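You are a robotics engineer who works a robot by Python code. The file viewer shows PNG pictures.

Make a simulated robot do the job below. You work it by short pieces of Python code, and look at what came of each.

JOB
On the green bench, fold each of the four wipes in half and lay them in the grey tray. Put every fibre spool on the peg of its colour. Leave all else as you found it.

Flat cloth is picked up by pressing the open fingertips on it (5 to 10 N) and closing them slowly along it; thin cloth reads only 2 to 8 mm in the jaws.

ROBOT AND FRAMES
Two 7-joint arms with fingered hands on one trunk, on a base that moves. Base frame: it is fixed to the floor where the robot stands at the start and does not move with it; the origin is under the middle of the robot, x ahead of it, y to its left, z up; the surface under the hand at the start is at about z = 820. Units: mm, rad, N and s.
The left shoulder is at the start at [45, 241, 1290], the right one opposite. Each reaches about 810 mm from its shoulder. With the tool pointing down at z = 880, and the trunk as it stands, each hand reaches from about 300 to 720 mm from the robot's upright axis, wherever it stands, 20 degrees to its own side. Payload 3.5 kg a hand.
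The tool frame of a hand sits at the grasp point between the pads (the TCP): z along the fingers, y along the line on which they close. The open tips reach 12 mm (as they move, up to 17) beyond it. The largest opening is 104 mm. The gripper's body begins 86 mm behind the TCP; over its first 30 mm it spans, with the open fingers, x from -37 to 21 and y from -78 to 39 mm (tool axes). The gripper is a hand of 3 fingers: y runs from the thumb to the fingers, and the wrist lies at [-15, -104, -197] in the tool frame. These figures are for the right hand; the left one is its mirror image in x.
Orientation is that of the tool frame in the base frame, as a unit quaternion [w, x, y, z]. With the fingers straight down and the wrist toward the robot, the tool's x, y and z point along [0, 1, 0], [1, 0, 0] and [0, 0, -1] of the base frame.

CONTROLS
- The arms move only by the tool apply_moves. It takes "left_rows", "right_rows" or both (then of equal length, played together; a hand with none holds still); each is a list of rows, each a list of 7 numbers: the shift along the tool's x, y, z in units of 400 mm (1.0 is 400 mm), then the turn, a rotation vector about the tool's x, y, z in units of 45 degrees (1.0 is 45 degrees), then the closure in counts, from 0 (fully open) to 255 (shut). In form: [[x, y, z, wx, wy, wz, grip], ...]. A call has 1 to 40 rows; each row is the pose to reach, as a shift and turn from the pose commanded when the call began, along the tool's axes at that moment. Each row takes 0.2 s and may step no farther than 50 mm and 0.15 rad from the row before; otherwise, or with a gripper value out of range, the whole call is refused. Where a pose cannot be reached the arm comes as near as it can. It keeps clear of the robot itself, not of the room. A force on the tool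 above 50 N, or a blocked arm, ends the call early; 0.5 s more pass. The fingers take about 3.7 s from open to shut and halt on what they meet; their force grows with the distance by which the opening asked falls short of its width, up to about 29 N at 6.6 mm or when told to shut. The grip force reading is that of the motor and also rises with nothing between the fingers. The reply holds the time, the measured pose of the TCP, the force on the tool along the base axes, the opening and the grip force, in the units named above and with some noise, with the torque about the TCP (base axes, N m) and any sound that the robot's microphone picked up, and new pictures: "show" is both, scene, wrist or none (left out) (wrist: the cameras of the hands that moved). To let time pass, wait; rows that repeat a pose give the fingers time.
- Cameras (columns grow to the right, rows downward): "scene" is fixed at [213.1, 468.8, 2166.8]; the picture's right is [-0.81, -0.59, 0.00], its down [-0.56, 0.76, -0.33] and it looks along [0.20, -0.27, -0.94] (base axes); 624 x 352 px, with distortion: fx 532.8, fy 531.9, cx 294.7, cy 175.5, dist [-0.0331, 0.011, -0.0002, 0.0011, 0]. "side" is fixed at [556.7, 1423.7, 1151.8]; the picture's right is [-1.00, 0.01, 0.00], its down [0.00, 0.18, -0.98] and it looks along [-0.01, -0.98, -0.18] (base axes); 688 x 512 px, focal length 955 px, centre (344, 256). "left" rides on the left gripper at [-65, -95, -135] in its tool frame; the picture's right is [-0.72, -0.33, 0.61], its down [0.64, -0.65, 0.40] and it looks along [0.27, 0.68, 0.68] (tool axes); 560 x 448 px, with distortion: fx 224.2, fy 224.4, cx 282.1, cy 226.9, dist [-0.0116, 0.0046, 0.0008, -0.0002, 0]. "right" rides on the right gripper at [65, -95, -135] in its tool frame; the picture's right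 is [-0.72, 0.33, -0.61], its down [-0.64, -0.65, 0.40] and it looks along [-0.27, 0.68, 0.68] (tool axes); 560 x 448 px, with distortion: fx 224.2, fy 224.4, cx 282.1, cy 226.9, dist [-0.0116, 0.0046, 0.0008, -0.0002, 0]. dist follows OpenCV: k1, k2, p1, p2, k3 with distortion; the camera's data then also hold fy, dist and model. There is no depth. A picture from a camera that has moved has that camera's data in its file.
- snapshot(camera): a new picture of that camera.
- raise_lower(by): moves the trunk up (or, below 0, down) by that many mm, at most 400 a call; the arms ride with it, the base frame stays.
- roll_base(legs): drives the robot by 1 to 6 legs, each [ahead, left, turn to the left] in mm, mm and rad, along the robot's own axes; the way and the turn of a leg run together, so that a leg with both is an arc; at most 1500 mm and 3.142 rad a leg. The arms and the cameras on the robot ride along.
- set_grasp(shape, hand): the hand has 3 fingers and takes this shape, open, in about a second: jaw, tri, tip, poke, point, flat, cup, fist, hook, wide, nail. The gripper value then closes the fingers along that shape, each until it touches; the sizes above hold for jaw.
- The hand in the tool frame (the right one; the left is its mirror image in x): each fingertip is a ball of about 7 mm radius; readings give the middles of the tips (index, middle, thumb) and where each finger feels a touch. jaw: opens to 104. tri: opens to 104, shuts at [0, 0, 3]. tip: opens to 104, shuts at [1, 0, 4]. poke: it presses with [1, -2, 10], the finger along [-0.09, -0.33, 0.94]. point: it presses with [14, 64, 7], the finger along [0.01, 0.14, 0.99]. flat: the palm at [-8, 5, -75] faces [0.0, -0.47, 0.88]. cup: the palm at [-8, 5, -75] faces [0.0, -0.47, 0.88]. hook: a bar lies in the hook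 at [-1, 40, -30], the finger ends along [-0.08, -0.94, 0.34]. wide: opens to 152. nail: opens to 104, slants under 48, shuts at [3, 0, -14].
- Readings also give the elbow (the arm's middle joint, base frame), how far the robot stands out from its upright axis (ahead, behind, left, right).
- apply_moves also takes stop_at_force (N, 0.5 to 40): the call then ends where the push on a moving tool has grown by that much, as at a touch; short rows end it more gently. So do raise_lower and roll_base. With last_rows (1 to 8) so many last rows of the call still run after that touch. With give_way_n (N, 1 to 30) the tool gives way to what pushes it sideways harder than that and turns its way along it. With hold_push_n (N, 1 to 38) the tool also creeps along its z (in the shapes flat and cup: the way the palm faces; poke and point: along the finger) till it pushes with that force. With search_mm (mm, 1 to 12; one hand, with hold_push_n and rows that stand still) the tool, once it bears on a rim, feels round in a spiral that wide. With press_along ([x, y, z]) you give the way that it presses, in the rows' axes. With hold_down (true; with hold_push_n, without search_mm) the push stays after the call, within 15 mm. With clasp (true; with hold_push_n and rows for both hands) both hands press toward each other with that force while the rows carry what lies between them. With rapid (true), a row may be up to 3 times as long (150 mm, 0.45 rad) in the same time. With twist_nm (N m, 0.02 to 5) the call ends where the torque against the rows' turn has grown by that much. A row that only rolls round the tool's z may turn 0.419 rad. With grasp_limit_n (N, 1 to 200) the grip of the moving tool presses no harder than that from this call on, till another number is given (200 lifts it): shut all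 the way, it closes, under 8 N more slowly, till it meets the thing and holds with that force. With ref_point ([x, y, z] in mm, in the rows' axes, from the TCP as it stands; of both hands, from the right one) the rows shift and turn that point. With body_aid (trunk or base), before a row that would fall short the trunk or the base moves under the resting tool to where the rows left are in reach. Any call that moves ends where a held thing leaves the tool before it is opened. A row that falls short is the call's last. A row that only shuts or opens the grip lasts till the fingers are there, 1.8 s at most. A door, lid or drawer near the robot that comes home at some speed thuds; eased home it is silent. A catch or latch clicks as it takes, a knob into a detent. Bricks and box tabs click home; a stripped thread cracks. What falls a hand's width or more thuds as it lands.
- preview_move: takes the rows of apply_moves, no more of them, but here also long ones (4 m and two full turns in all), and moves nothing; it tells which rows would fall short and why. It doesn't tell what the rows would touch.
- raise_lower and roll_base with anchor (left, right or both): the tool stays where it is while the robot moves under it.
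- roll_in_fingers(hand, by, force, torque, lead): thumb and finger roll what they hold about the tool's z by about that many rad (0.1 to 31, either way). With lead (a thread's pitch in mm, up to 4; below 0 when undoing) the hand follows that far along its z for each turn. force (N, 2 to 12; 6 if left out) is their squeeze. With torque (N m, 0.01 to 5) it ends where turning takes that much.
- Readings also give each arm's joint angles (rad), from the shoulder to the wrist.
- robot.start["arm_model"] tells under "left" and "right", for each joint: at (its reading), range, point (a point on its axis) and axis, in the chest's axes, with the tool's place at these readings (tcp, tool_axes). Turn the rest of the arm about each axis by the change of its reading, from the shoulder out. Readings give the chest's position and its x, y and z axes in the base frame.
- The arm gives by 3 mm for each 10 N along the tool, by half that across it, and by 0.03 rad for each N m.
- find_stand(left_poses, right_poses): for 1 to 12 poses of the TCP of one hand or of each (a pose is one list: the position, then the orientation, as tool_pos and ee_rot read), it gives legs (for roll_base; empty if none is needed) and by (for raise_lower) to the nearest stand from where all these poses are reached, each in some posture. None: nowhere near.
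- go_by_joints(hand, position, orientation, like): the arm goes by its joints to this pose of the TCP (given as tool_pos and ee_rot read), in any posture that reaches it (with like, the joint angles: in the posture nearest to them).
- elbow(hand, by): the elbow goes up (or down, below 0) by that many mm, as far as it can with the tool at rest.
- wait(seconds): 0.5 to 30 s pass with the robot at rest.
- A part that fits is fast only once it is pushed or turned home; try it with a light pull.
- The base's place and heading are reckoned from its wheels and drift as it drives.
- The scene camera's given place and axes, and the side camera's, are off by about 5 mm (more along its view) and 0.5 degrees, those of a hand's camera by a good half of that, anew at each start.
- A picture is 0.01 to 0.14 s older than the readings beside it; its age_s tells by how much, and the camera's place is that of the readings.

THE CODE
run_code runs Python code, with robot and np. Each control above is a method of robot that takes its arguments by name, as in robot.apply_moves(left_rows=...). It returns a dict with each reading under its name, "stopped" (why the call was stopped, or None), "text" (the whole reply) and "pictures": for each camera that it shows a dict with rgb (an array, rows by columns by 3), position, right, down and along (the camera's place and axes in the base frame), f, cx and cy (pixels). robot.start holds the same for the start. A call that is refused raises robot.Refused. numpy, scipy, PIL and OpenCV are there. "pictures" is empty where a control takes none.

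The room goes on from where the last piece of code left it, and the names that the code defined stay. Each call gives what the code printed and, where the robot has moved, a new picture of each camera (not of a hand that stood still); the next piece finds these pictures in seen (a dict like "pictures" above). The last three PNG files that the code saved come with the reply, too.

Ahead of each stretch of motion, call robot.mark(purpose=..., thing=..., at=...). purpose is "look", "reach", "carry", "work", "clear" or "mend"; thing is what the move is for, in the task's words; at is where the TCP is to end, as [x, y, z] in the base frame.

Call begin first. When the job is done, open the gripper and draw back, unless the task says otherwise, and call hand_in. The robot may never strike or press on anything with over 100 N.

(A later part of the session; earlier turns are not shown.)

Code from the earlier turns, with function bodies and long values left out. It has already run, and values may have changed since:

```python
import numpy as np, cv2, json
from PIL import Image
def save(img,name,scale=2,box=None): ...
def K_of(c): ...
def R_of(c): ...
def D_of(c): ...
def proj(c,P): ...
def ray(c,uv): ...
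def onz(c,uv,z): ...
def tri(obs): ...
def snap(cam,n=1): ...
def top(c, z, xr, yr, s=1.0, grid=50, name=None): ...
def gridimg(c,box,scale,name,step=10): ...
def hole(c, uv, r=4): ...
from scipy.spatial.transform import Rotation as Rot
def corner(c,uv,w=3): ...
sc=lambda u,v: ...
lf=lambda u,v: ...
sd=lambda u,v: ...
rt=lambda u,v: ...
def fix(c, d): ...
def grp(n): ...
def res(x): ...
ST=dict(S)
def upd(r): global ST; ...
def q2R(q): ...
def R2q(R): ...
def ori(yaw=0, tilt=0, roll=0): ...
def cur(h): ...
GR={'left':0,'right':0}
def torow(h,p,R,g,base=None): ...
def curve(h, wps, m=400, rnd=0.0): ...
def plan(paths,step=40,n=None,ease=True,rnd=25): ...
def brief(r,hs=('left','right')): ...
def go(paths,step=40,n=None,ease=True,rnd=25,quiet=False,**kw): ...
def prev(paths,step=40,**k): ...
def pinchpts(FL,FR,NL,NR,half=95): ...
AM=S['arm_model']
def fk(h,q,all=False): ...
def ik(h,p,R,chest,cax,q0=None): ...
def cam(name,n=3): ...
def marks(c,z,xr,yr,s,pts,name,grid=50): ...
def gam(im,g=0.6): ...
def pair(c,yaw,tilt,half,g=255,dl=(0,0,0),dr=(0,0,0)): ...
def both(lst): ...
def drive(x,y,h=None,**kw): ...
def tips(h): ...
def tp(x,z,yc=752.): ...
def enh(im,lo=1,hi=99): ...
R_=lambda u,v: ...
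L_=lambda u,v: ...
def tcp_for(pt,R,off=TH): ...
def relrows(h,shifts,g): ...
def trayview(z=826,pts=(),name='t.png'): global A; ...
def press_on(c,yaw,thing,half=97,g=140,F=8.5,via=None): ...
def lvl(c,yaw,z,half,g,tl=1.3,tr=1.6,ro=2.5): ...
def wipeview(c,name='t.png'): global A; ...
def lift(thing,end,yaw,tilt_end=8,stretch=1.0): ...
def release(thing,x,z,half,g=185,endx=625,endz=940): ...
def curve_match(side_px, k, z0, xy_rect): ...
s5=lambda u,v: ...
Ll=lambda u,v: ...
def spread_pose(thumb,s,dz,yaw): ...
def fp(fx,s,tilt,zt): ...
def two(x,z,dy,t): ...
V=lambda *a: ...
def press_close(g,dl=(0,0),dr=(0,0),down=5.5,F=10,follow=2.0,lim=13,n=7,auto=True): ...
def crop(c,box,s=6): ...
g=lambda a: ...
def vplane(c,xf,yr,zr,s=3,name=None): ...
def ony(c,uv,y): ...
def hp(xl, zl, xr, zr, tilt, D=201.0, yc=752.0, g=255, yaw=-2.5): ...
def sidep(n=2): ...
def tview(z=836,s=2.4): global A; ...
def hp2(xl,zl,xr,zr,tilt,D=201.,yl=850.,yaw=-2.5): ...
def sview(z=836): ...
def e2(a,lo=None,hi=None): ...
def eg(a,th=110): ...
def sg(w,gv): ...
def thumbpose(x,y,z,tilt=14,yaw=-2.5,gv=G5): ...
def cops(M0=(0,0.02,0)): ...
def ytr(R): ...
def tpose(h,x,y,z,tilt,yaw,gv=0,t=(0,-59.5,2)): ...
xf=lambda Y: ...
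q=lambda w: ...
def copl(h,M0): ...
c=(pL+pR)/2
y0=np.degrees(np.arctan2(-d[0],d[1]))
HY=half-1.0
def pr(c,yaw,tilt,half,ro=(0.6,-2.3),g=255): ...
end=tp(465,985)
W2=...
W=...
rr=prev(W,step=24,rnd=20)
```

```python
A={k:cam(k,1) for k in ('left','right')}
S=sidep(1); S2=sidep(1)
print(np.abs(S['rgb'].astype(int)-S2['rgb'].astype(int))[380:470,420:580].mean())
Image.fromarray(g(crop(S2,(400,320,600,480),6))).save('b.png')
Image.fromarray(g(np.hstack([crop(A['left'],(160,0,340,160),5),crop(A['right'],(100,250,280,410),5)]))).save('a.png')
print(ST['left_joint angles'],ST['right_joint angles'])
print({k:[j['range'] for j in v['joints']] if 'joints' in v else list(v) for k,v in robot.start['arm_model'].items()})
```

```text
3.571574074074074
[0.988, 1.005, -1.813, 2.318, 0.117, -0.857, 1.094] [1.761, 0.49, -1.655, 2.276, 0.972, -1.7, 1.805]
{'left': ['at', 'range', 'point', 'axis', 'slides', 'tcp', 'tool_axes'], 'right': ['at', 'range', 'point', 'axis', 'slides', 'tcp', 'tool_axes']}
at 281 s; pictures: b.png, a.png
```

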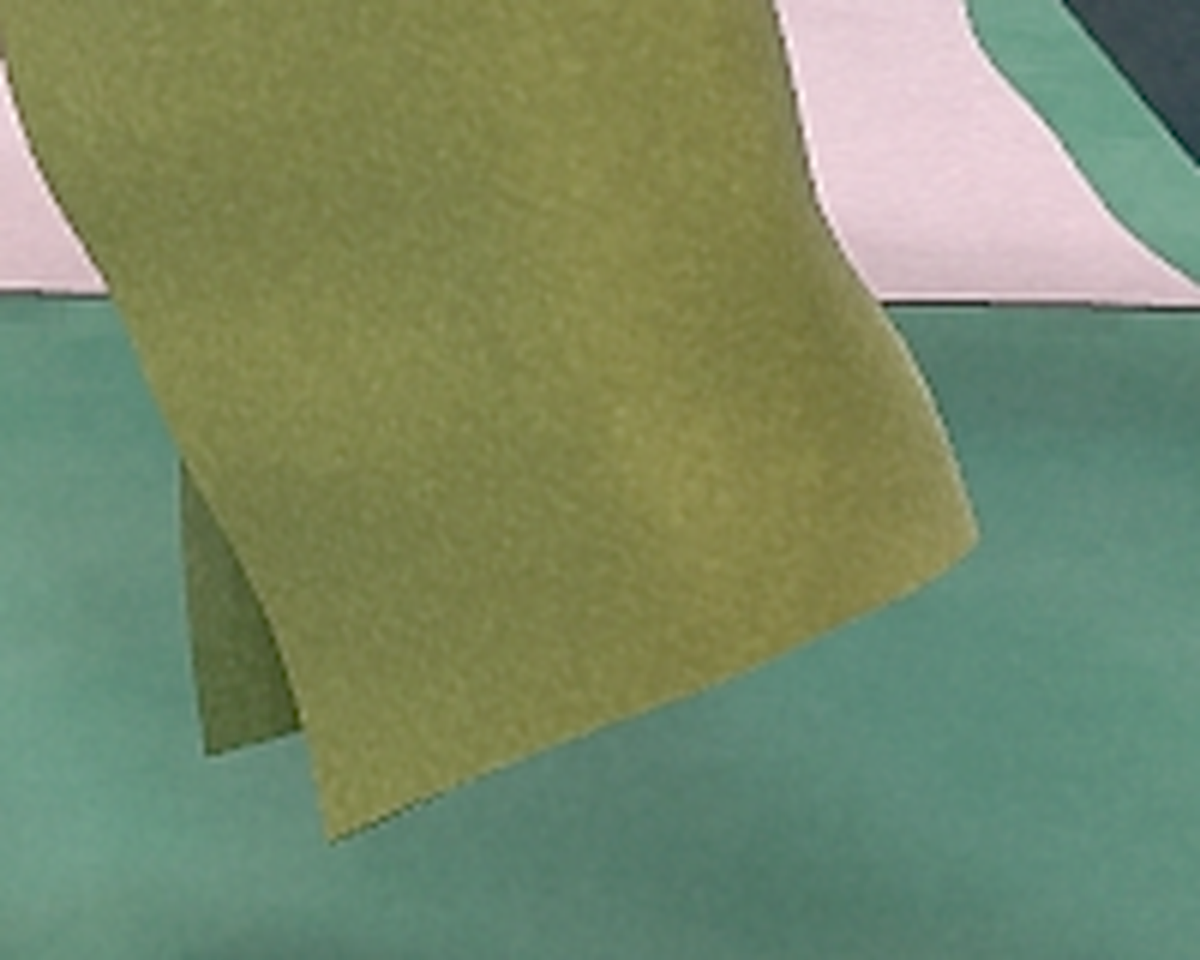

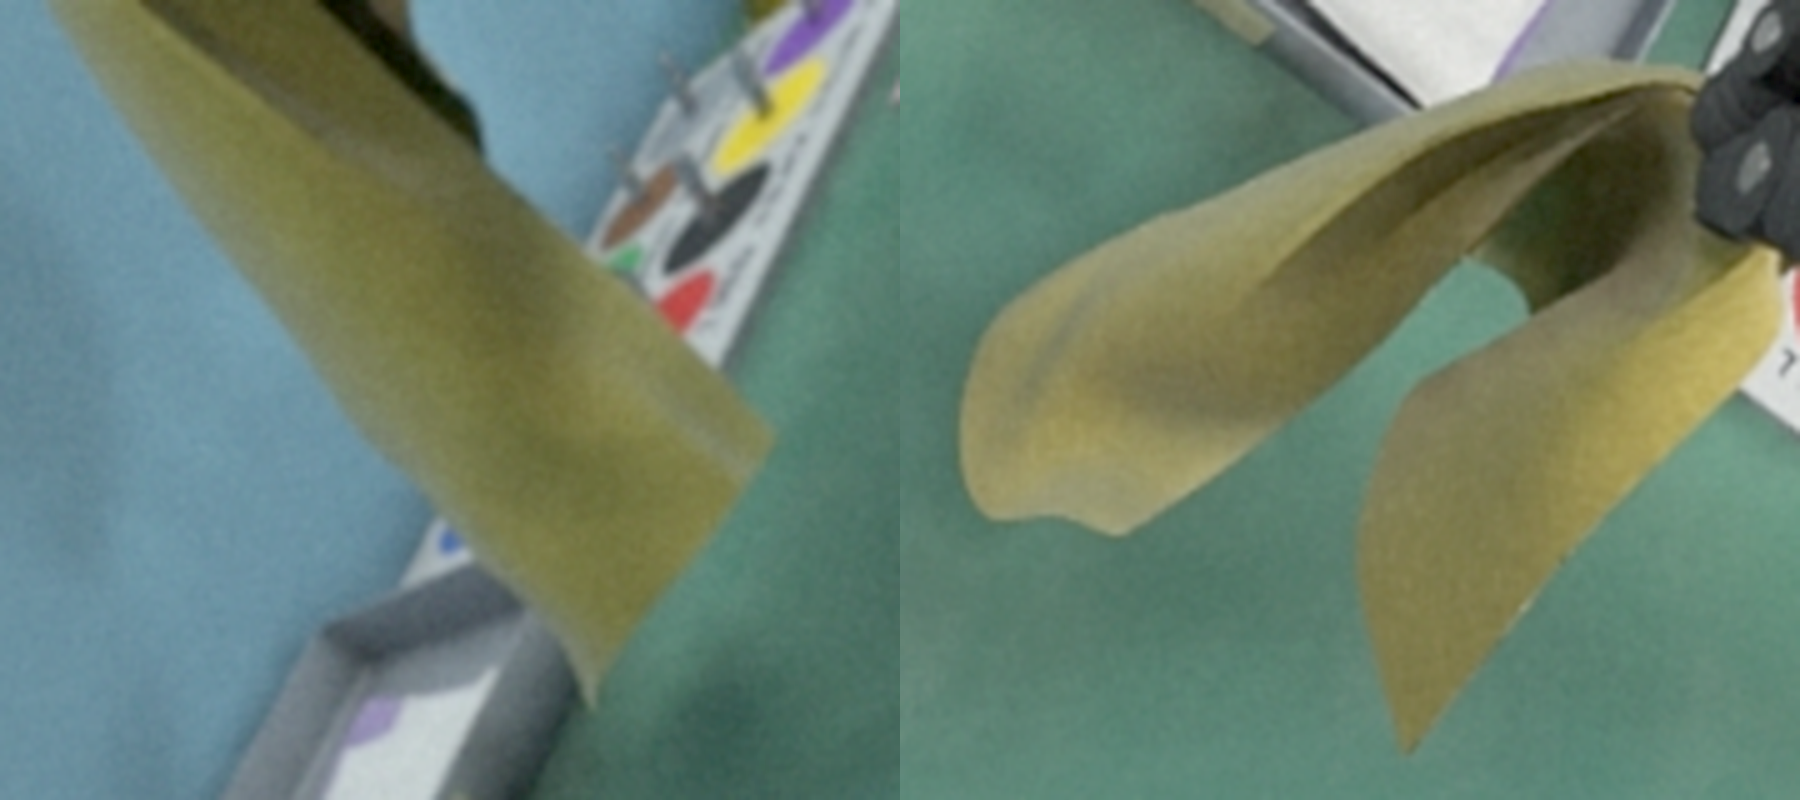

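```python
L_,R_=A['left'],A['right']
print('fold end',tri([(S2,(562.7,409.7)),(L_,(315.2,87.2))]))
print('front corner',tri([(S2,(455,460.7)),(L_,(278.6,141.6))]))
print('back corner',tri([(S2,(434,445.7)),(R_,(213.6,301.6))]))
print('right corner',tri([(S2,(575,236)),(R_,(202,401))]))
for uv in [(143.6,357),(119,354),(113,330)]:
    print(uv,onz(R_,uv,890),onz(R_,uv,900))
for uv in [(315.2,87.2),(310,95),(300,109),(290,122),(278.6,141.6)]:
    print(uv,onz(L_,uv,890))
top(R_,893,(330,520),(600,800),4,grid=25,name='t.png')
print(np.round(AM['left']['range'],2)); print(np.round(AM['right']['range'],2))
```

```text
fold end (array([378.47400861, 683.36940986, 892.47893274]), [array([-0.56, -2.59]), array([0.94, 1.81])])
front corner (array([465.12032943, 701.90857682, 854.66164036]), [array([0.24, 0.87]), array([-0.27, -0.41])])
back corner (array([488.21536443, 618.06400434, 843.76934906]), [array([-17.25, -10.22]), array([-8.36,  7.17])])
right corner (array([ 363.18932498,  640.9202157 , 1023.37202852]), [array([0.36, 0.09]), array([ 0.3 , -0.38])])
(143.6, 357) [[387.5790794  670.67497183 890.        ]] [[386.37760669 672.68961536 900.        ]]
(119, 354) [[380.39345239 695.78118512 890.        ]] [[379.40431276 697.05394772 900.        ]]
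(113, 330) [[397.47515156 717.1336304  890.        ]] [[395.98125295 717.77543476 900.        ]]
(315.2, 87.2) [[384.8834035 674.5992625 890.       ]]
(310, 95) [[388.15625352 685.07165386 890.        ]]
(300, 109) [[395.23057424 703.2861615  890.        ]]
(290, 122) [[403.16886862 719.76354204 890.        ]]
(278.6, 141.6) [[408.14600399 746.68113527 890.        ]]
[[-1.15  2.97]
 [-0.4   2.57]
 [-2.57  2.57]
 [ 0.03  2.51]
 [-2.86  2.86]
 [-2.01  2.01]
 [-3.    3.  ]]
[[-1.15  2.97]
 [-0.4   2.57]
 [-2.57  2.57]
 [ 0.03  2.51]
 [-2.86  2.86]
 [-2.01  2.01]
 [-3.    3.  ]]
at 281 s; pictures: t.png
```

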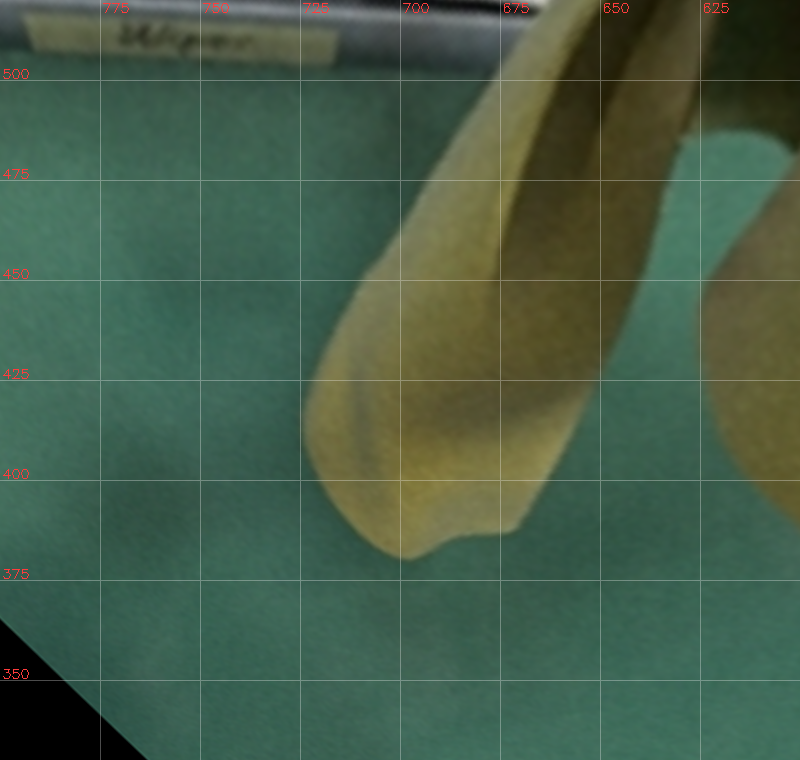

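```python
def side_R(alpha,beta): return ori(alpha+90,0,-(90-beta))
psi=-72
pRn=np.array([455,610,1110.])
tip0=np.array([383,684,892.])-cur('right')[0]
tipn=pRn+Rot.from_euler('z',psi,degrees=True).apply(tip0); print(tipn)
RLg=side_R(-8+psi,25); zdir=RLg.apply([0,0,1]); up=-RLg.apply([1,0,0]); print(zdir,up)
gp=tipn+27*up+15*zdir; pre=gp-75*zdir; print(gp,pre)
W={'right':[(pRn,ori(-2.5+psi,3,-2.3),255)],
   'left':[([390,830,935],ori(-10,0,-35),60),(pre,RLg,20)]}
rr=prev(W,step=26,rnd=20)
W3={'right':[(pRn,ori(-2.5+psi,3,-2.3),255)]*3,
   'left':[([390,830,935],ori(-10,0,-35),60),(pre,RLg,20),(gp,RLg,20)]}
rr=prev(W3,step=26,rnd=20)
```

```text
[455.43000454 670.80908728 896.4       ]
[ 0.1573787  -0.89253894 -0.42261826] [ 0.07338689 -0.41619774  0.90630779]
[459.77213103 646.18366425 914.53103632] [447.96872886 713.1240844  946.22740595]
Traceback (most recent call last):
  File "code136", line 10, in <module>
    rr=prev(W,step=26,rnd=20)
  File "code5", line 60, in prev
    rows,ab=plan(paths,step,**k); r=robot.preview_move(**rows); print(len(list(rows.values())[0]),'rows:',r['text']); return r
            ~~~~^^^^^^^^^^^^^^^^
  File "code5", line 30, in plan
    d=np.max([np.maximum(np.linalg.norm(np.diff(V[:,:3],axis=0),axis=1),np.linalg.norm(np.diff(V[:,3:6],axis=0),axis=1)) for V in Vs.values()],axis=0)+1e-3
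      ~~~~~~^^^^^^^^^^^^^^^^^^^^^^^^^^^^^^^^^^^^^^^^^^^^^^^^^^^^^^^^^^^^^^^^^^^^^^^^^^^^^^^^^^^^^^^^^^^^^^^^^^^^^^^^^^^^^^^^^^^^^^^^^^^^^^^^^^^^^^^^^^
ValueError: setting an array element with a sequence. The requested array has an inhomogeneous shape after 1 dimensions. The detected shape was (2,) + inhomogeneous part.
at 281 s; pictures: none, as the robot has not moved
```

```python
pm=(cur('right')[0]+pRn)/2
W={'right':[(pm,ori(-2.5+psi/2,3,-2.3),255),(pRn,ori(-2.5+psi,3,-2.3),255)],
   'left':[([390,820,925],ori(-14,0,-33),60),(pre,RLg,20)]}
rr=prev(W,step=26,rnd=20)
W3={'right':W['right']+[W['right'][-1]],'left':W['left']+[(gp,RLg,20)]}
rr=prev(W3,step=26,rnd=20)
```

```text
24 rows: every row is in reach
left fingertips at the last pose, as now bent (base frame): [[478.0, 712.0, 950.0], [478.0, 719.0, 934.0], [417.0, 705.0, 944.0]]
right fingertips at the last pose, as now bent (base frame): [[459.0, 615.0, 1107.0], [444.0, 606.0, 1106.0], [451.0, 619.0, 1106.0]]
28 rows: every row is in reach
left fingertips at the last pose, as now bent (base frame): [[490.0, 645.0, 918.0], [490.0, 652.0, 902.0], [428.0, 638.0, 912.0]]
right fingertips at the last pose, as now bent (base frame): [[459.0, 615.0, 1107.0], [444.0, 606.0, 1106.0], [451.0, 619.0, 1106.0]]
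at 283 s; pictures: scene, side
```

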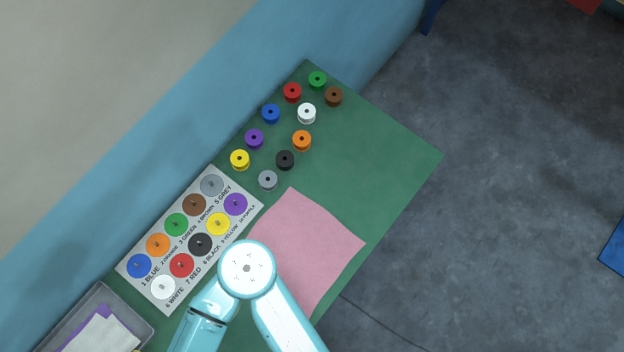

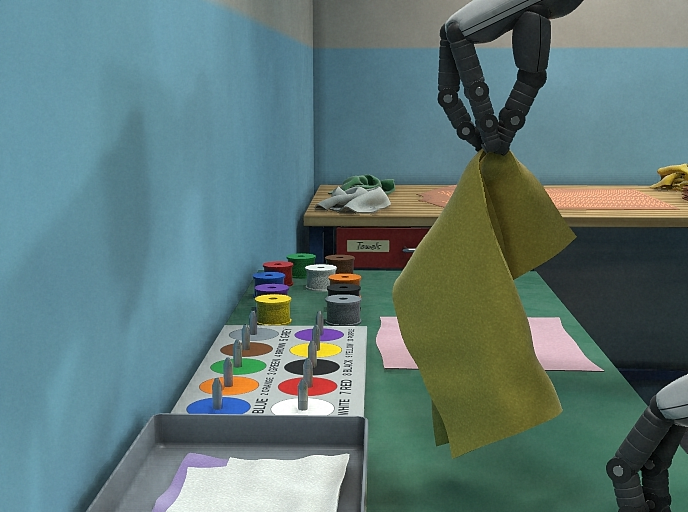

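```python
robot.mark(purpose='mend',thing='yellow wipe',at=list(map(float,pre)))
r=go(W,step=24,rnd=20)
import time
A={k:cam(k,1) for k in ('left','right')}
S=sidep(1)
Image.fromarray(g(crop(S,(300,100,688,512),2))).save('b.png')
Image.fromarray(g(np.hstack([A['left']['rgb'],A['right']['rgb']]))).resize((1680,672),Image.LANCZOS).save('a.png')
print(ST['left_joint angles'],ST['right_joint angles'])
```

```text
t 288.5 stopped None base [31.7, 739.7, 0.01]
  right [454.4, 610.1, 1108.9] F [-0.3, 0.8, -0.1] open 0.0 gf 16.1 tips [[6.3, -3.7, 1.5], [-10.4, 1.2, 4.2], [-1.1, -10.2, 3.0]] elb [358.0, 462.0, 1400.0]
  left [447.5, 713.0, 945.9] F [-0.2, -0.1, 0.7] open 96.4 gf 0.0 tips [[-5.8, 54.5, 3.9], [11.4, 53.5, 4.1], [-0.1, -55.6, 2.6]] elb [167.0, 1116.0, 1033.0]
  > left joints allow a turn about the tool's z of: [5.411, -2.443]
  > right joints allow a turn about the tool's z of: [0.873, -5.411]
[0.37, 0.541, -1.063, 1.937, -0.239, -0.52, 2.122] [2.063, 0.222, -1.998, 1.824, 1.691, -1.829, 2.758]
at 289 s; pictures: scene, right, left, side, b.png, a.png
```

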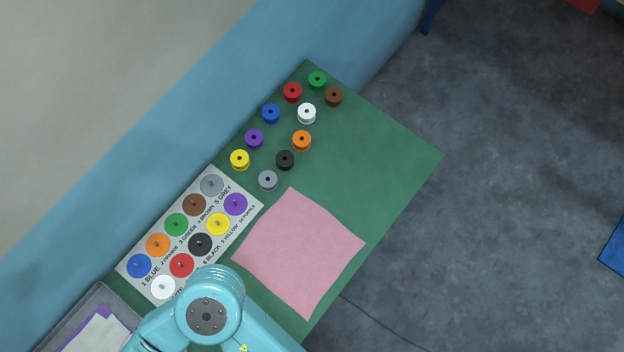

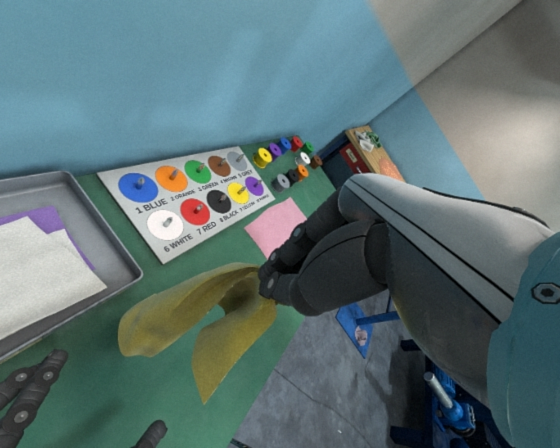

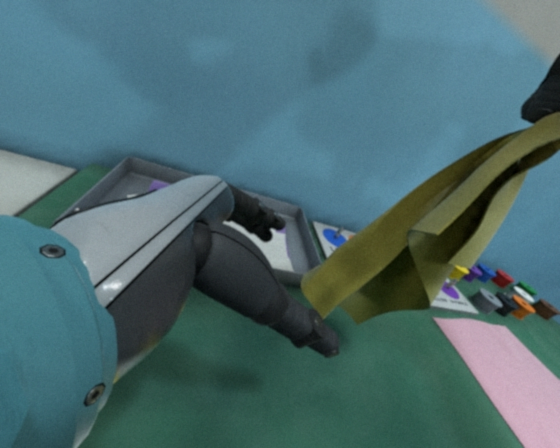

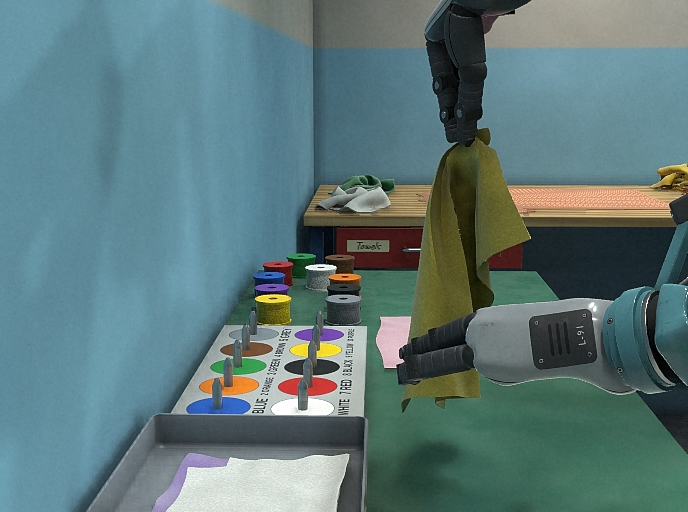

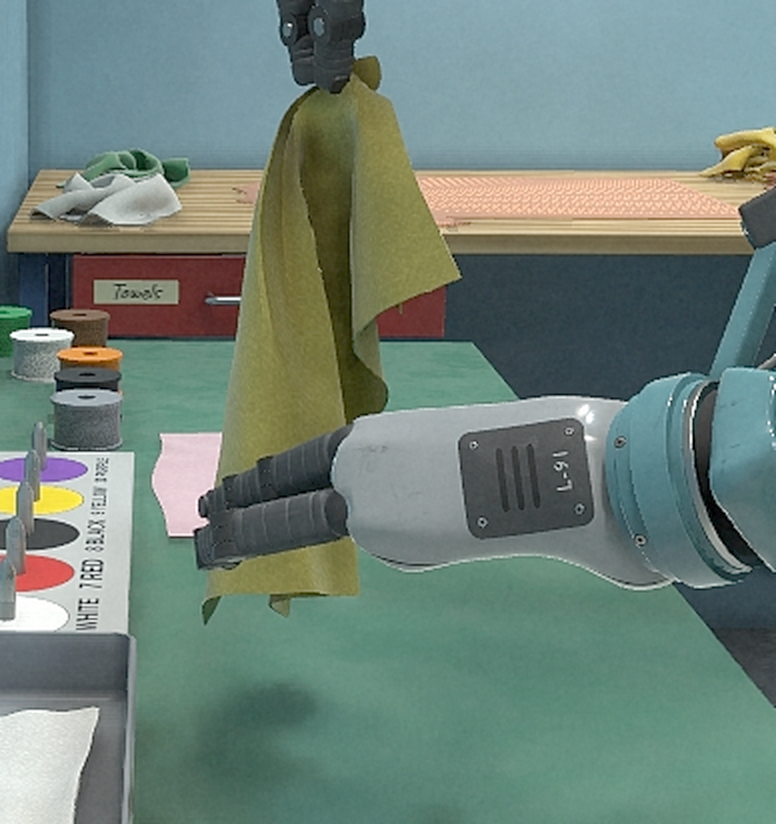

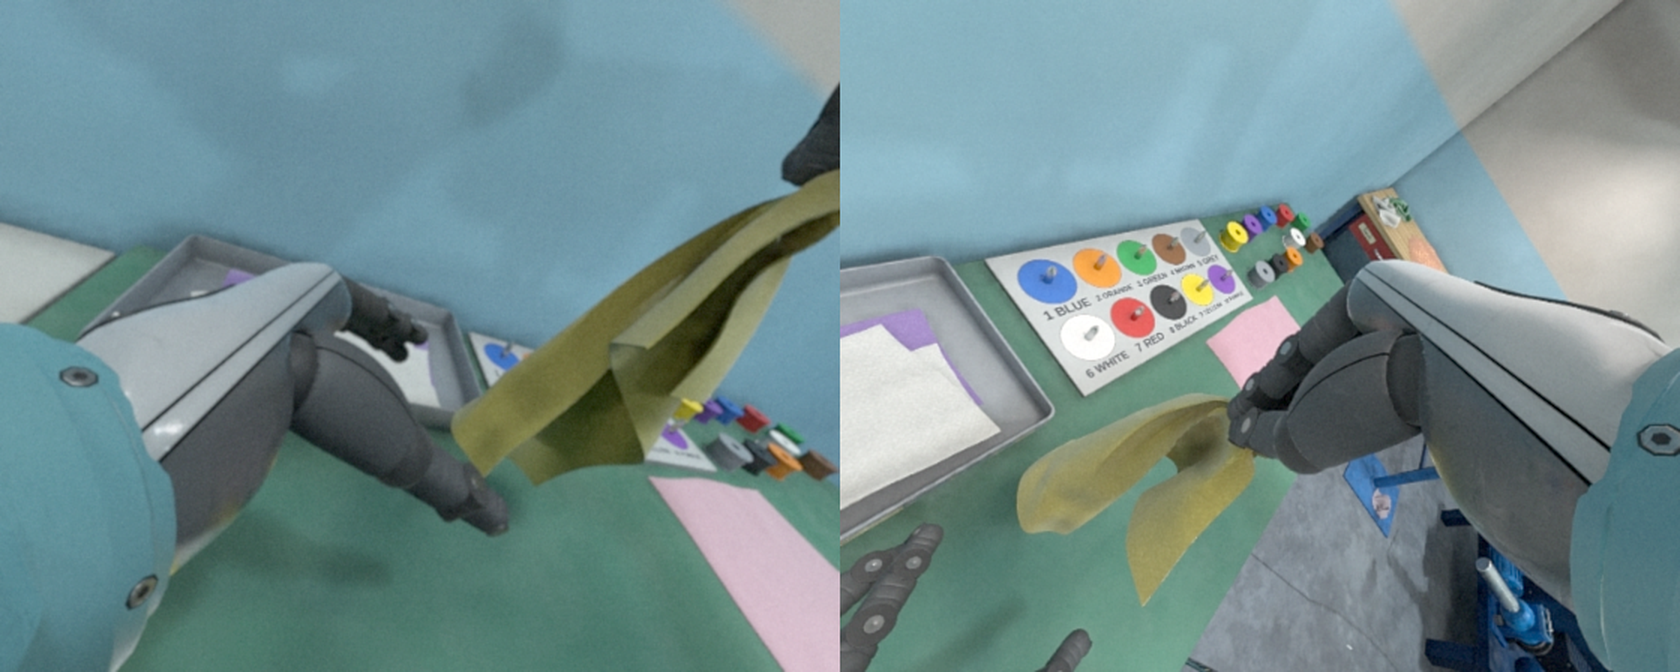

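```python
ims=[]
for i in range(4):
    Rc=cam('right',1); ims.append(marks(Rc,899,(380,540),(580,740),2.5,[gp,tipn],'t.png',grid=20))
Image.fromarray(np.hstack(ims)).save('t.png')
A={k:cam(k,1) for k in ('left','right')}; S=sidep(1)
Image.fromarray(g(np.hstack([crop(A['left'],(270,220,390,340),6),crop(A['right'],(100,270,220,390),6)]))).save('a.png')
Image.fromarray(g(crop(S,(385,340,505,430),8))).save('b.png')
```

```text
at 289 s; pictures: t.png, a.png, b.png
```

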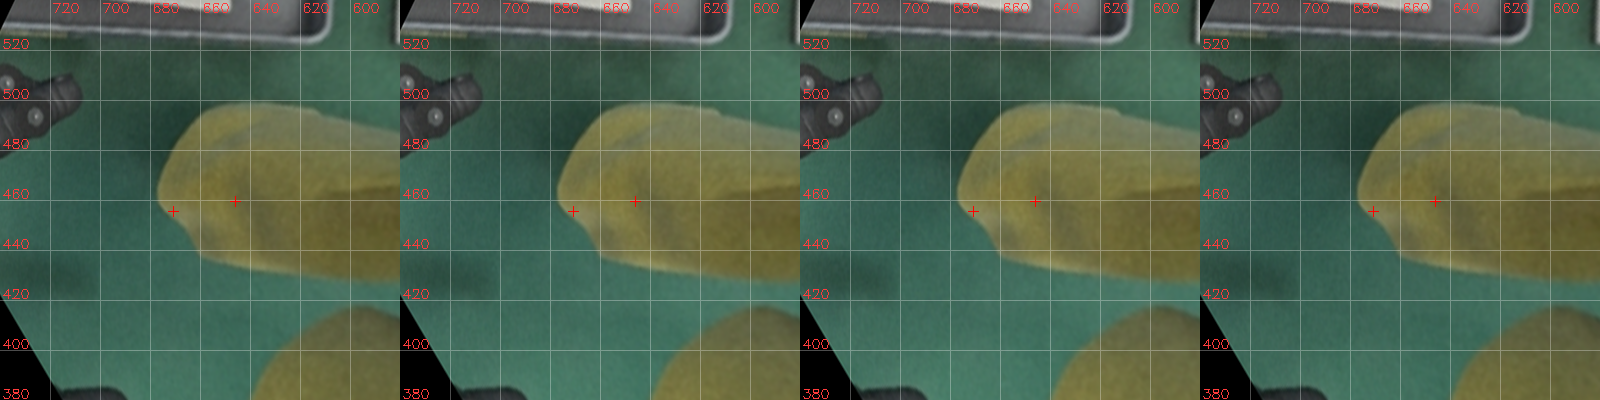

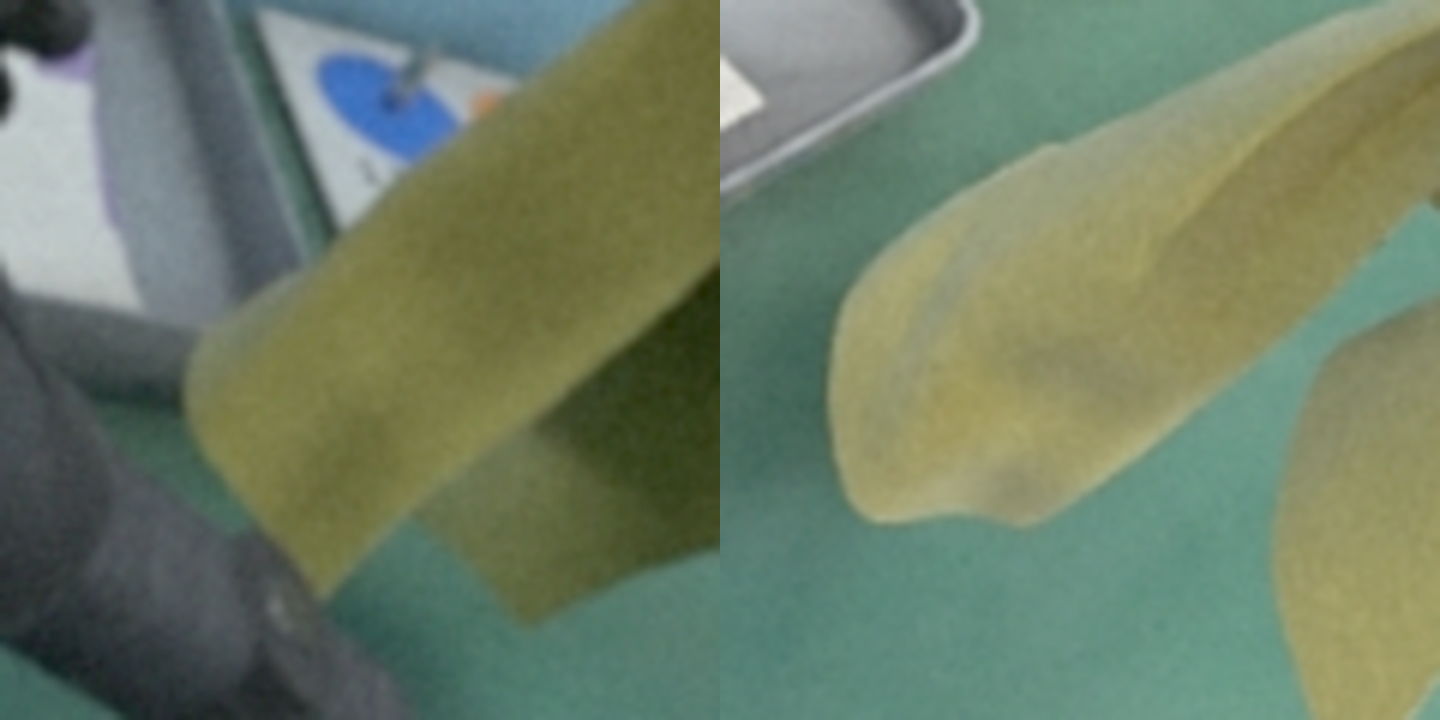

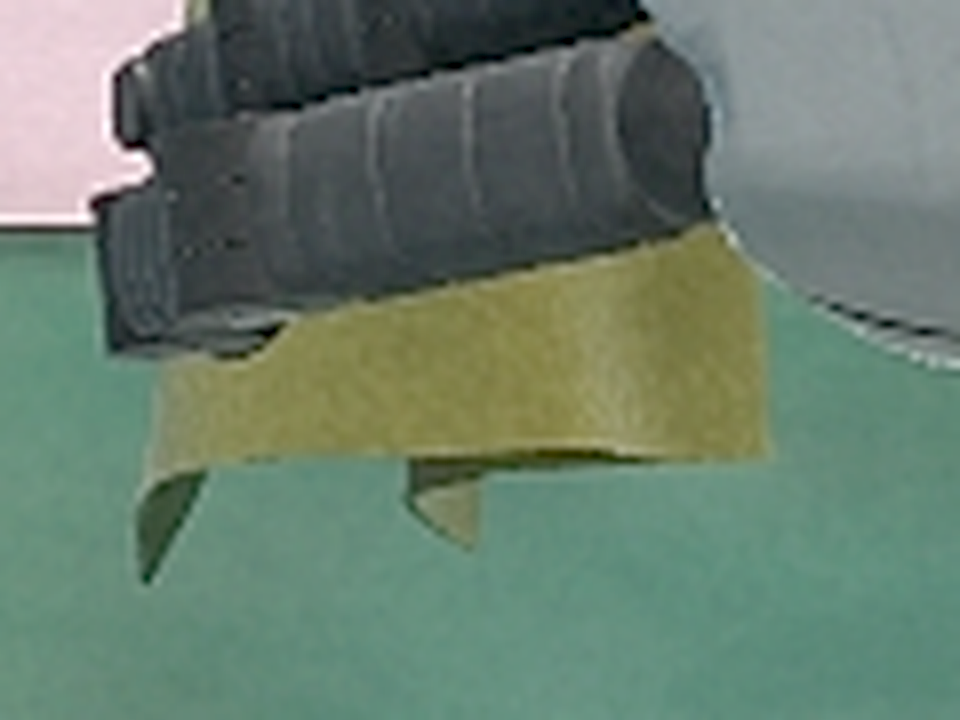

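```python
print('bend',tri([(S,(481.5,397.3)),(A['right'],(151.7,357.8)),(A['left'],(324,320))]))
print('back corner',tri([(S,(444,409)),(A['left'],(358.3,324.5))]))
RLg=side_R(-56,25); zdir=RLg.apply([0,0,1])
gp=np.array([460.5,651.5,917.])-3.0*zdir; print(gp)
W={'left':[(gp-42*zdir,side_R(-60,25),30),(gp,RLg,40)]}
rr=prev(W,step=22,rnd=15)
if 'short' not in rr['text']:
    robot.mark(purpose='mend',thing='yellow wipe',at=list(map(float,gp)))
    r=go(W,step=22,rnd=15)
    A={k:cam(k,1) for k in ('left','right')}; S=sidep(1)
    T=tips('left'); print(T)
    marks(A['right'],915,(380,540),(570,730),5,list(T)+[gp],'t.png',grid=20)
    Image.fromarray(g(np.hstack([A['left']['rgb'],A['right']['rgb']]))).resize((1680,672),Image.LANCZOS).save('a.png')
```

```text
bend (array([437.58198536, 657.4038484 , 893.68836745]), [array([ 1.57, -2.05]), array([-0.03, -1.97]), array([-2.01,  1.23])])
back corner (array([459.95132698, 569.47010371, 851.46313008]), [array([-0.81, -1.  ]), array([-0.36,  0.86])])
[458.97959735 653.75408962 918.26785479]
10 rows: every row is in reach
left fingertips at the last pose, as now bent (base frame): [[508.0, 679.0, 922.0], [503.0, 685.0, 906.0], [415.0, 621.0, 917.0]]
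t 291.3 stopped None base [31.7, 739.7, 0.01]
  left [458.7, 653.4, 918.3] F [0.0, 1.1, 0.3] open 88.6 gf 0.1 tips [[-5.7, 51.1, 4.0], [10.8, 51.5, 4.0], [0.0, -52.2, 3.5]] elb [105.0, 976.0, 988.0]
  > left joints allow a turn about the tool's z of: [4.363, -0.349]
[[504.54018482 676.73290331 922.03538206]
 [501.05443491 682.81818101 907.09453393]
 [417.04854259 621.79064957 916.54072159]]
at 291 s; pictures: scene, left, side, t.png, a.png
```

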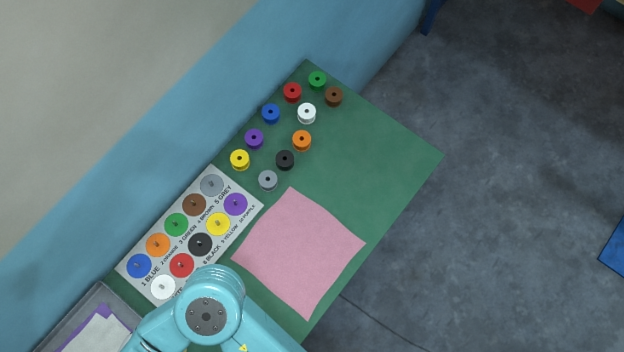

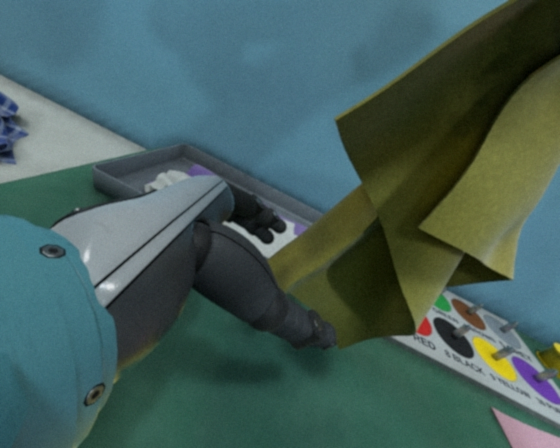

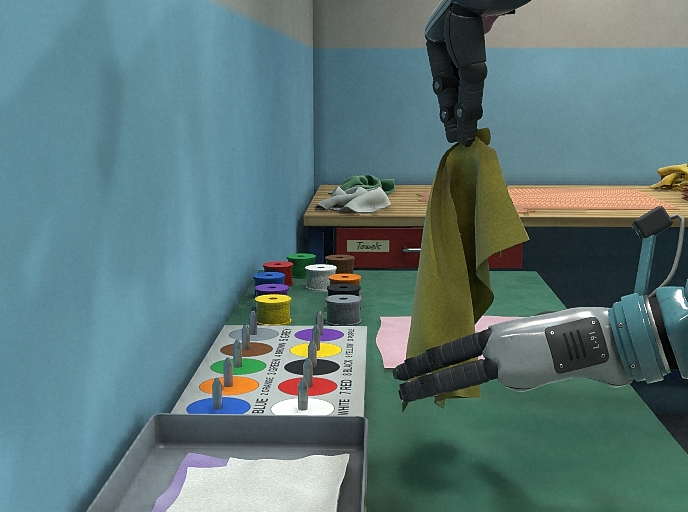

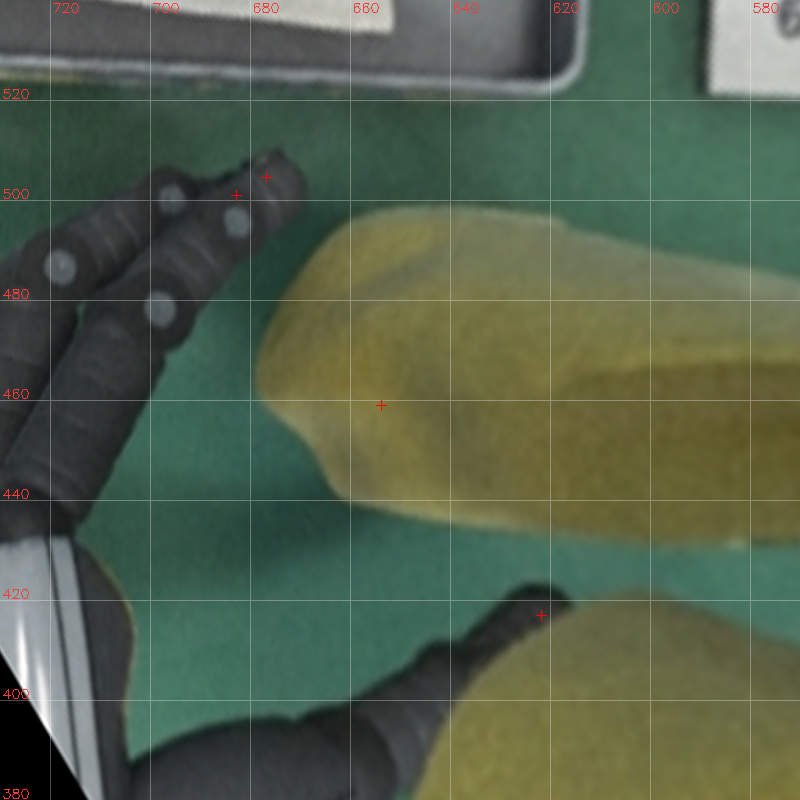

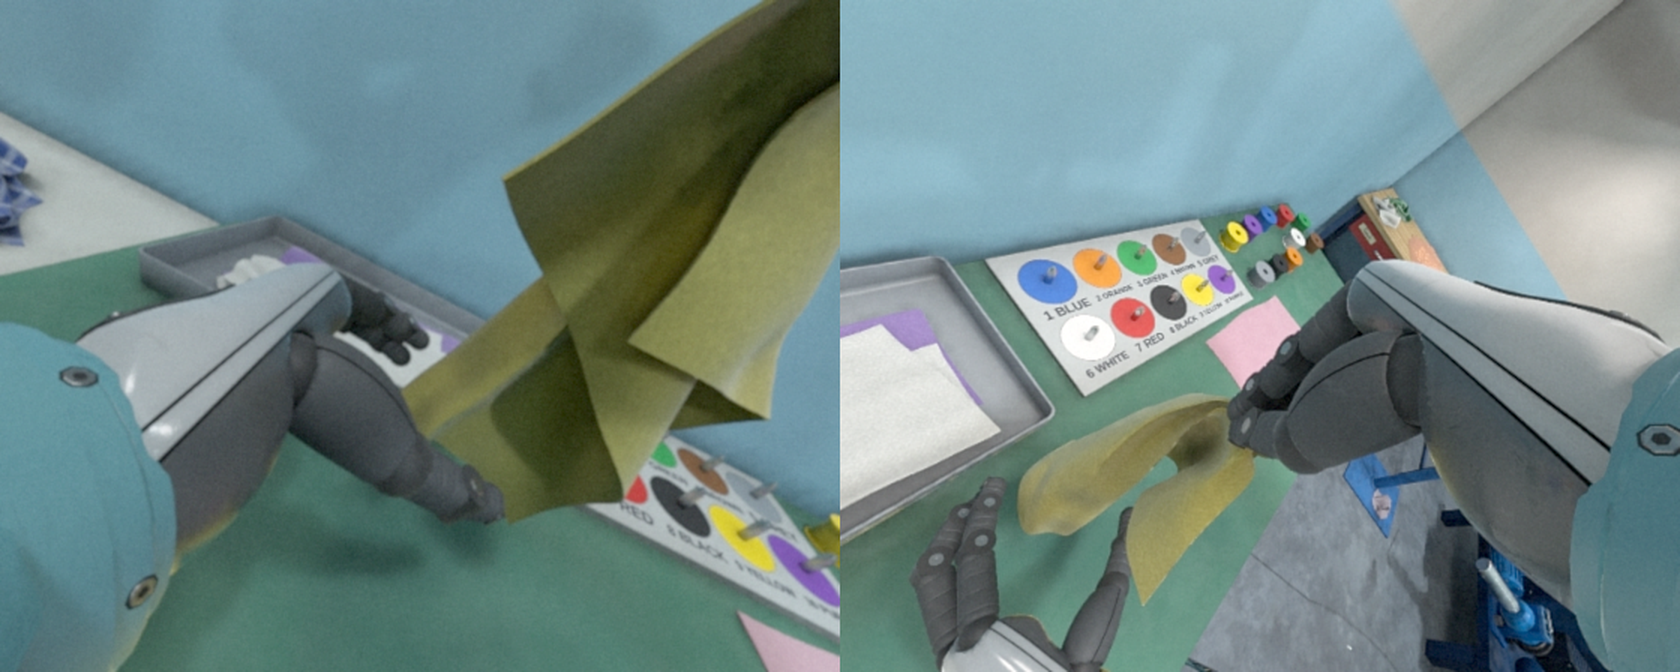

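```python
RLg=side_R(-51,25); p=cur('left')[0]+[3.0,3.0,0]
robot.mark(purpose='mend',thing='yellow wipe',at=list(map(float,p)))
rows=[torow('left',p,RLg,70),torow('left',p,RLg,100),torow('left',p,RLg,180),torow('left',p,RLg,255),torow('left',p,RLg,255),torow('left',p,RLg,255)]
r=upd(robot.apply_moves(left_rows=rows,grasp_limit_n=16)); brief(r); GR['left']=255
A={k:cam(k,1) for k in ('left','right')}; S=sidep(1)
Image.fromarray(g(np.hstack([crop(A['left'],(200,150,440,390),3),crop(A['right'],(50,208,290,448),3)]))).save('a.png')
Image.fromarray(g(crop(S,(385,300,545,430),6))).save('b.png')
```

```text
t 294.8 stopped None base [31.7, 739.7, 0.01]
  left [461.9, 656.8, 918.1] F [0.2, 0.9, 0.5] open 11.4 gf 15.5 tips [[-6.0, 7.8, 3.8], [10.5, 9.0, 2.3], [-0.8, -6.0, 0.3]] elb [96.0, 958.0, 988.0]
  right [454.3, 610.1, 1109.0] F [-0.3, 0.6, 0.2] open 0.0 gf 16.0 tips [[6.3, -3.7, 1.5], [-10.4, 1.2, 4.2], [-1.1, -10.2, 3.0]] elb [358.0, 462.0, 1401.0]
  > left joints allow a turn about the tool's z of: [4.363, 0.0]
at 295 s; pictures: scene, left, side, a.png, b.png
```

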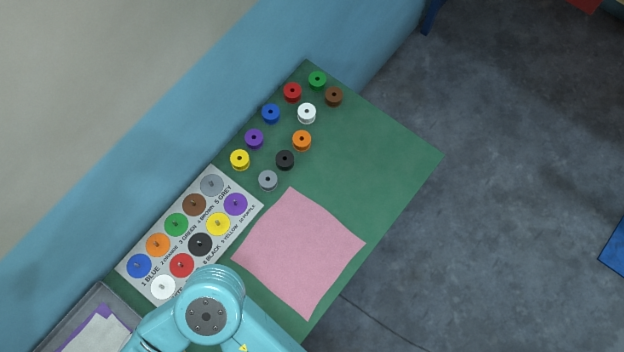

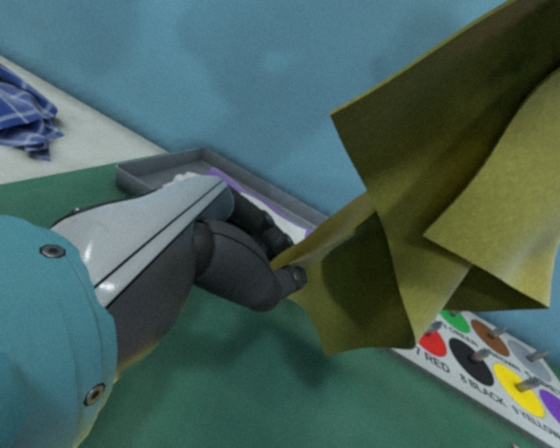

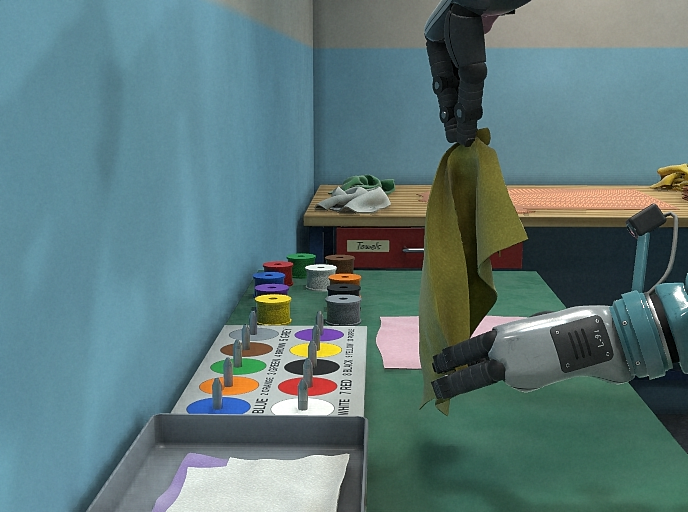

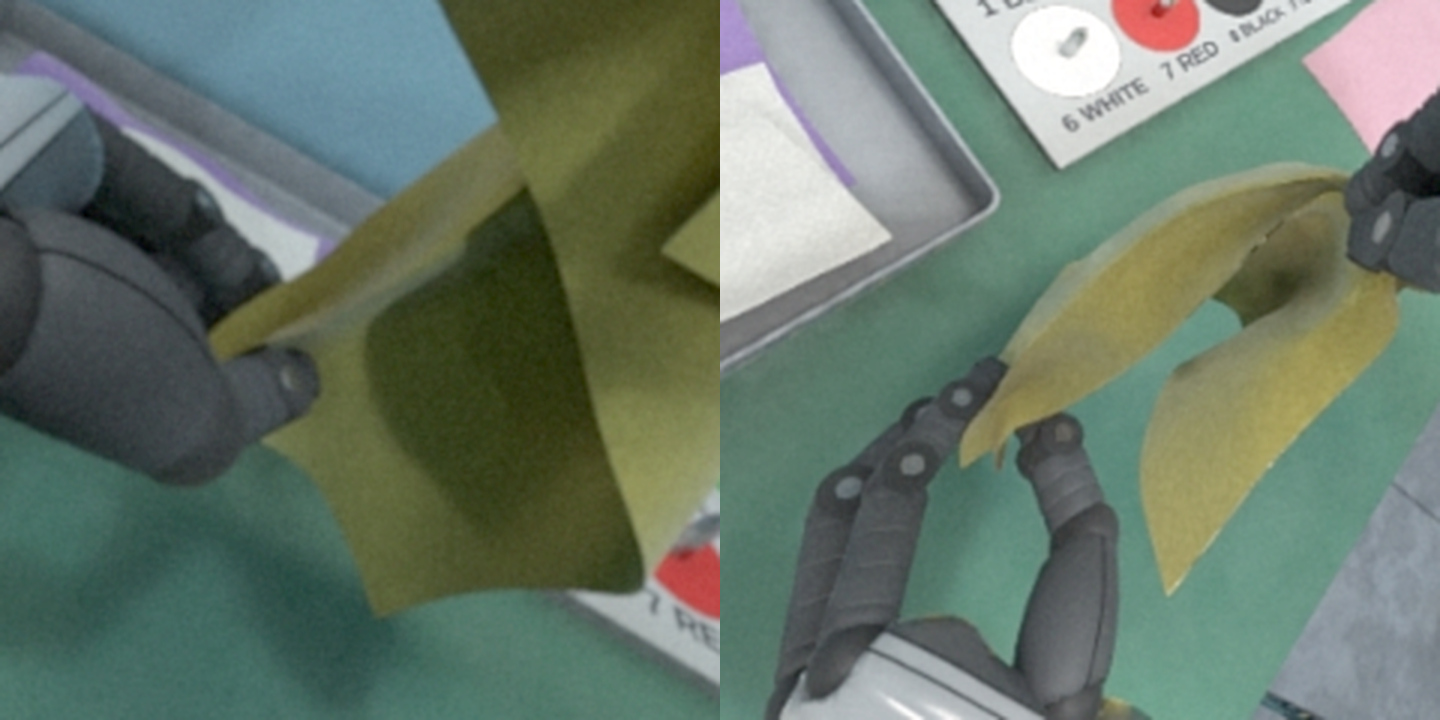

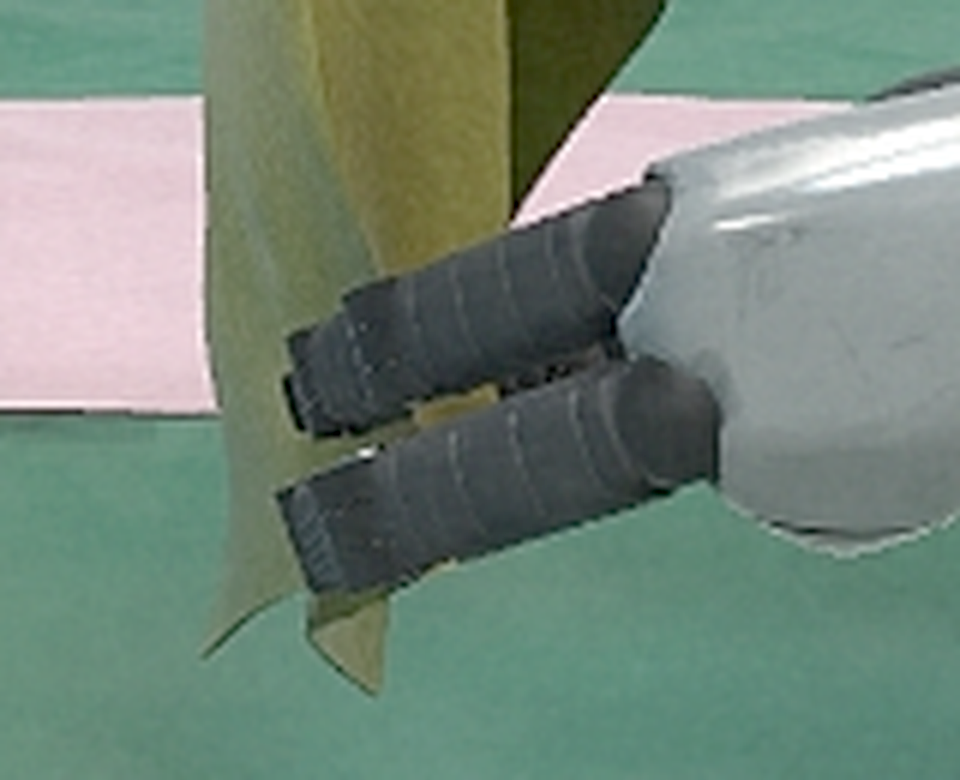

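```python
pL0,RL0=cur('left'); pR0,RR0=cur('right')
HY=94.0
eL,eR=pr(tp(470,985),-2.5,10,HY,ro=(-2,0))
from scipy.spatial.transform import Slerp
Wl=[];Wr=[]
for t in (0.25,0.5,0.75,1.0):
    c0=(pL0+pR0)/2; c1=(eL[0]+eR[0])/2; c=c0+(c1-c0)*t; c[2]+=18*np.sin(np.pi*t)*0.5
    v0=(pL0-pR0)/np.linalg.norm(pL0-pR0); v1=(eL[0]-eR[0])/np.linalg.norm(eL[0]-eR[0]); om=np.arccos(v0@v1)
    v=(np.sin((1-t)*om)*v0+np.sin(t*om)*v1)/np.sin(om); hh=HY if t==1 else 92.5
    Wl.append((c+hh*v,Slerp([0,1],Rot.concatenate([RL0,eL[1]]))(t),255)); Wr.append((c-hh*v,Slerp([0,1],Rot.concatenate([RR0,eR[1]]))(t),255))
    print(Wl[-1][0].round(),Wr[-1][0].round())
W={'left':Wl,'right':Wr}
rr=prev(W,step=24,rnd=10)
if 'short' not in rr['text']:
    robot.mark(purpose='carry',thing='yellow wipe',at=list(map(float,tp(470,985))))
    r=go(W,step=24,rnd=10)
    A={k:cam(k,1) for k in ('left','right')}; S=sidep(1)
    Image.fromarray(g(crop(S,(250,200,688,512),3))).save('b.png')
    Image.fromarray(g(np.hstack([A['left']['rgb'],A['right']['rgb']]))).resize((1680,672),Image.LANCZOS).save('a.png')
```

```text
[466. 715. 935.] [ 457.  615. 1090.]
[469. 769. 951.] [ 459.  624. 1065.]
[472. 815. 968.] [ 462.  640. 1029.]
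[474. 853. 985.] [466. 665. 985.]
23 rows: every row is in reach
left fingertips at the last pose, as now bent (base frame): [[482.0, 846.0, 982.0], [482.0, 862.0, 983.0], [468.0, 851.0, 983.0]]
right fingertips at the last pose, as now bent (base frame): [[463.0, 671.0, 982.0], [467.0, 654.0, 981.0], [457.0, 664.0, 980.0]]
t 302.3 stopped None base [31.7, 739.7, 0.01]
  left [474.3, 852.6, 984.9] F [0.0, 0.5, -0.3] open 5.8 gf 15.7 tips [[-6.2, 7.4, 3.9], [9.7, 7.5, 3.1], [-1.4, -5.6, 1.0]] elb [231.0, 1123.0, 1073.0]
  right [465.8, 664.5, 984.8] F [-0.5, 0.5, 0.7] open 0.0 gf 15.5 tips [[6.3, -3.7, 1.5], [-10.4, 1.2, 4.2], [-1.1, -10.2, 3.0]] elb [373.0, 432.0, 1323.0]
  > left joints allow a turn about the tool's z of: [4.363, -0.873]
  > right joints allow a turn about the tool's z of: [1.222, -1.396]
at 303 s; pictures: scene, right, left, side, b.png, a.png
```

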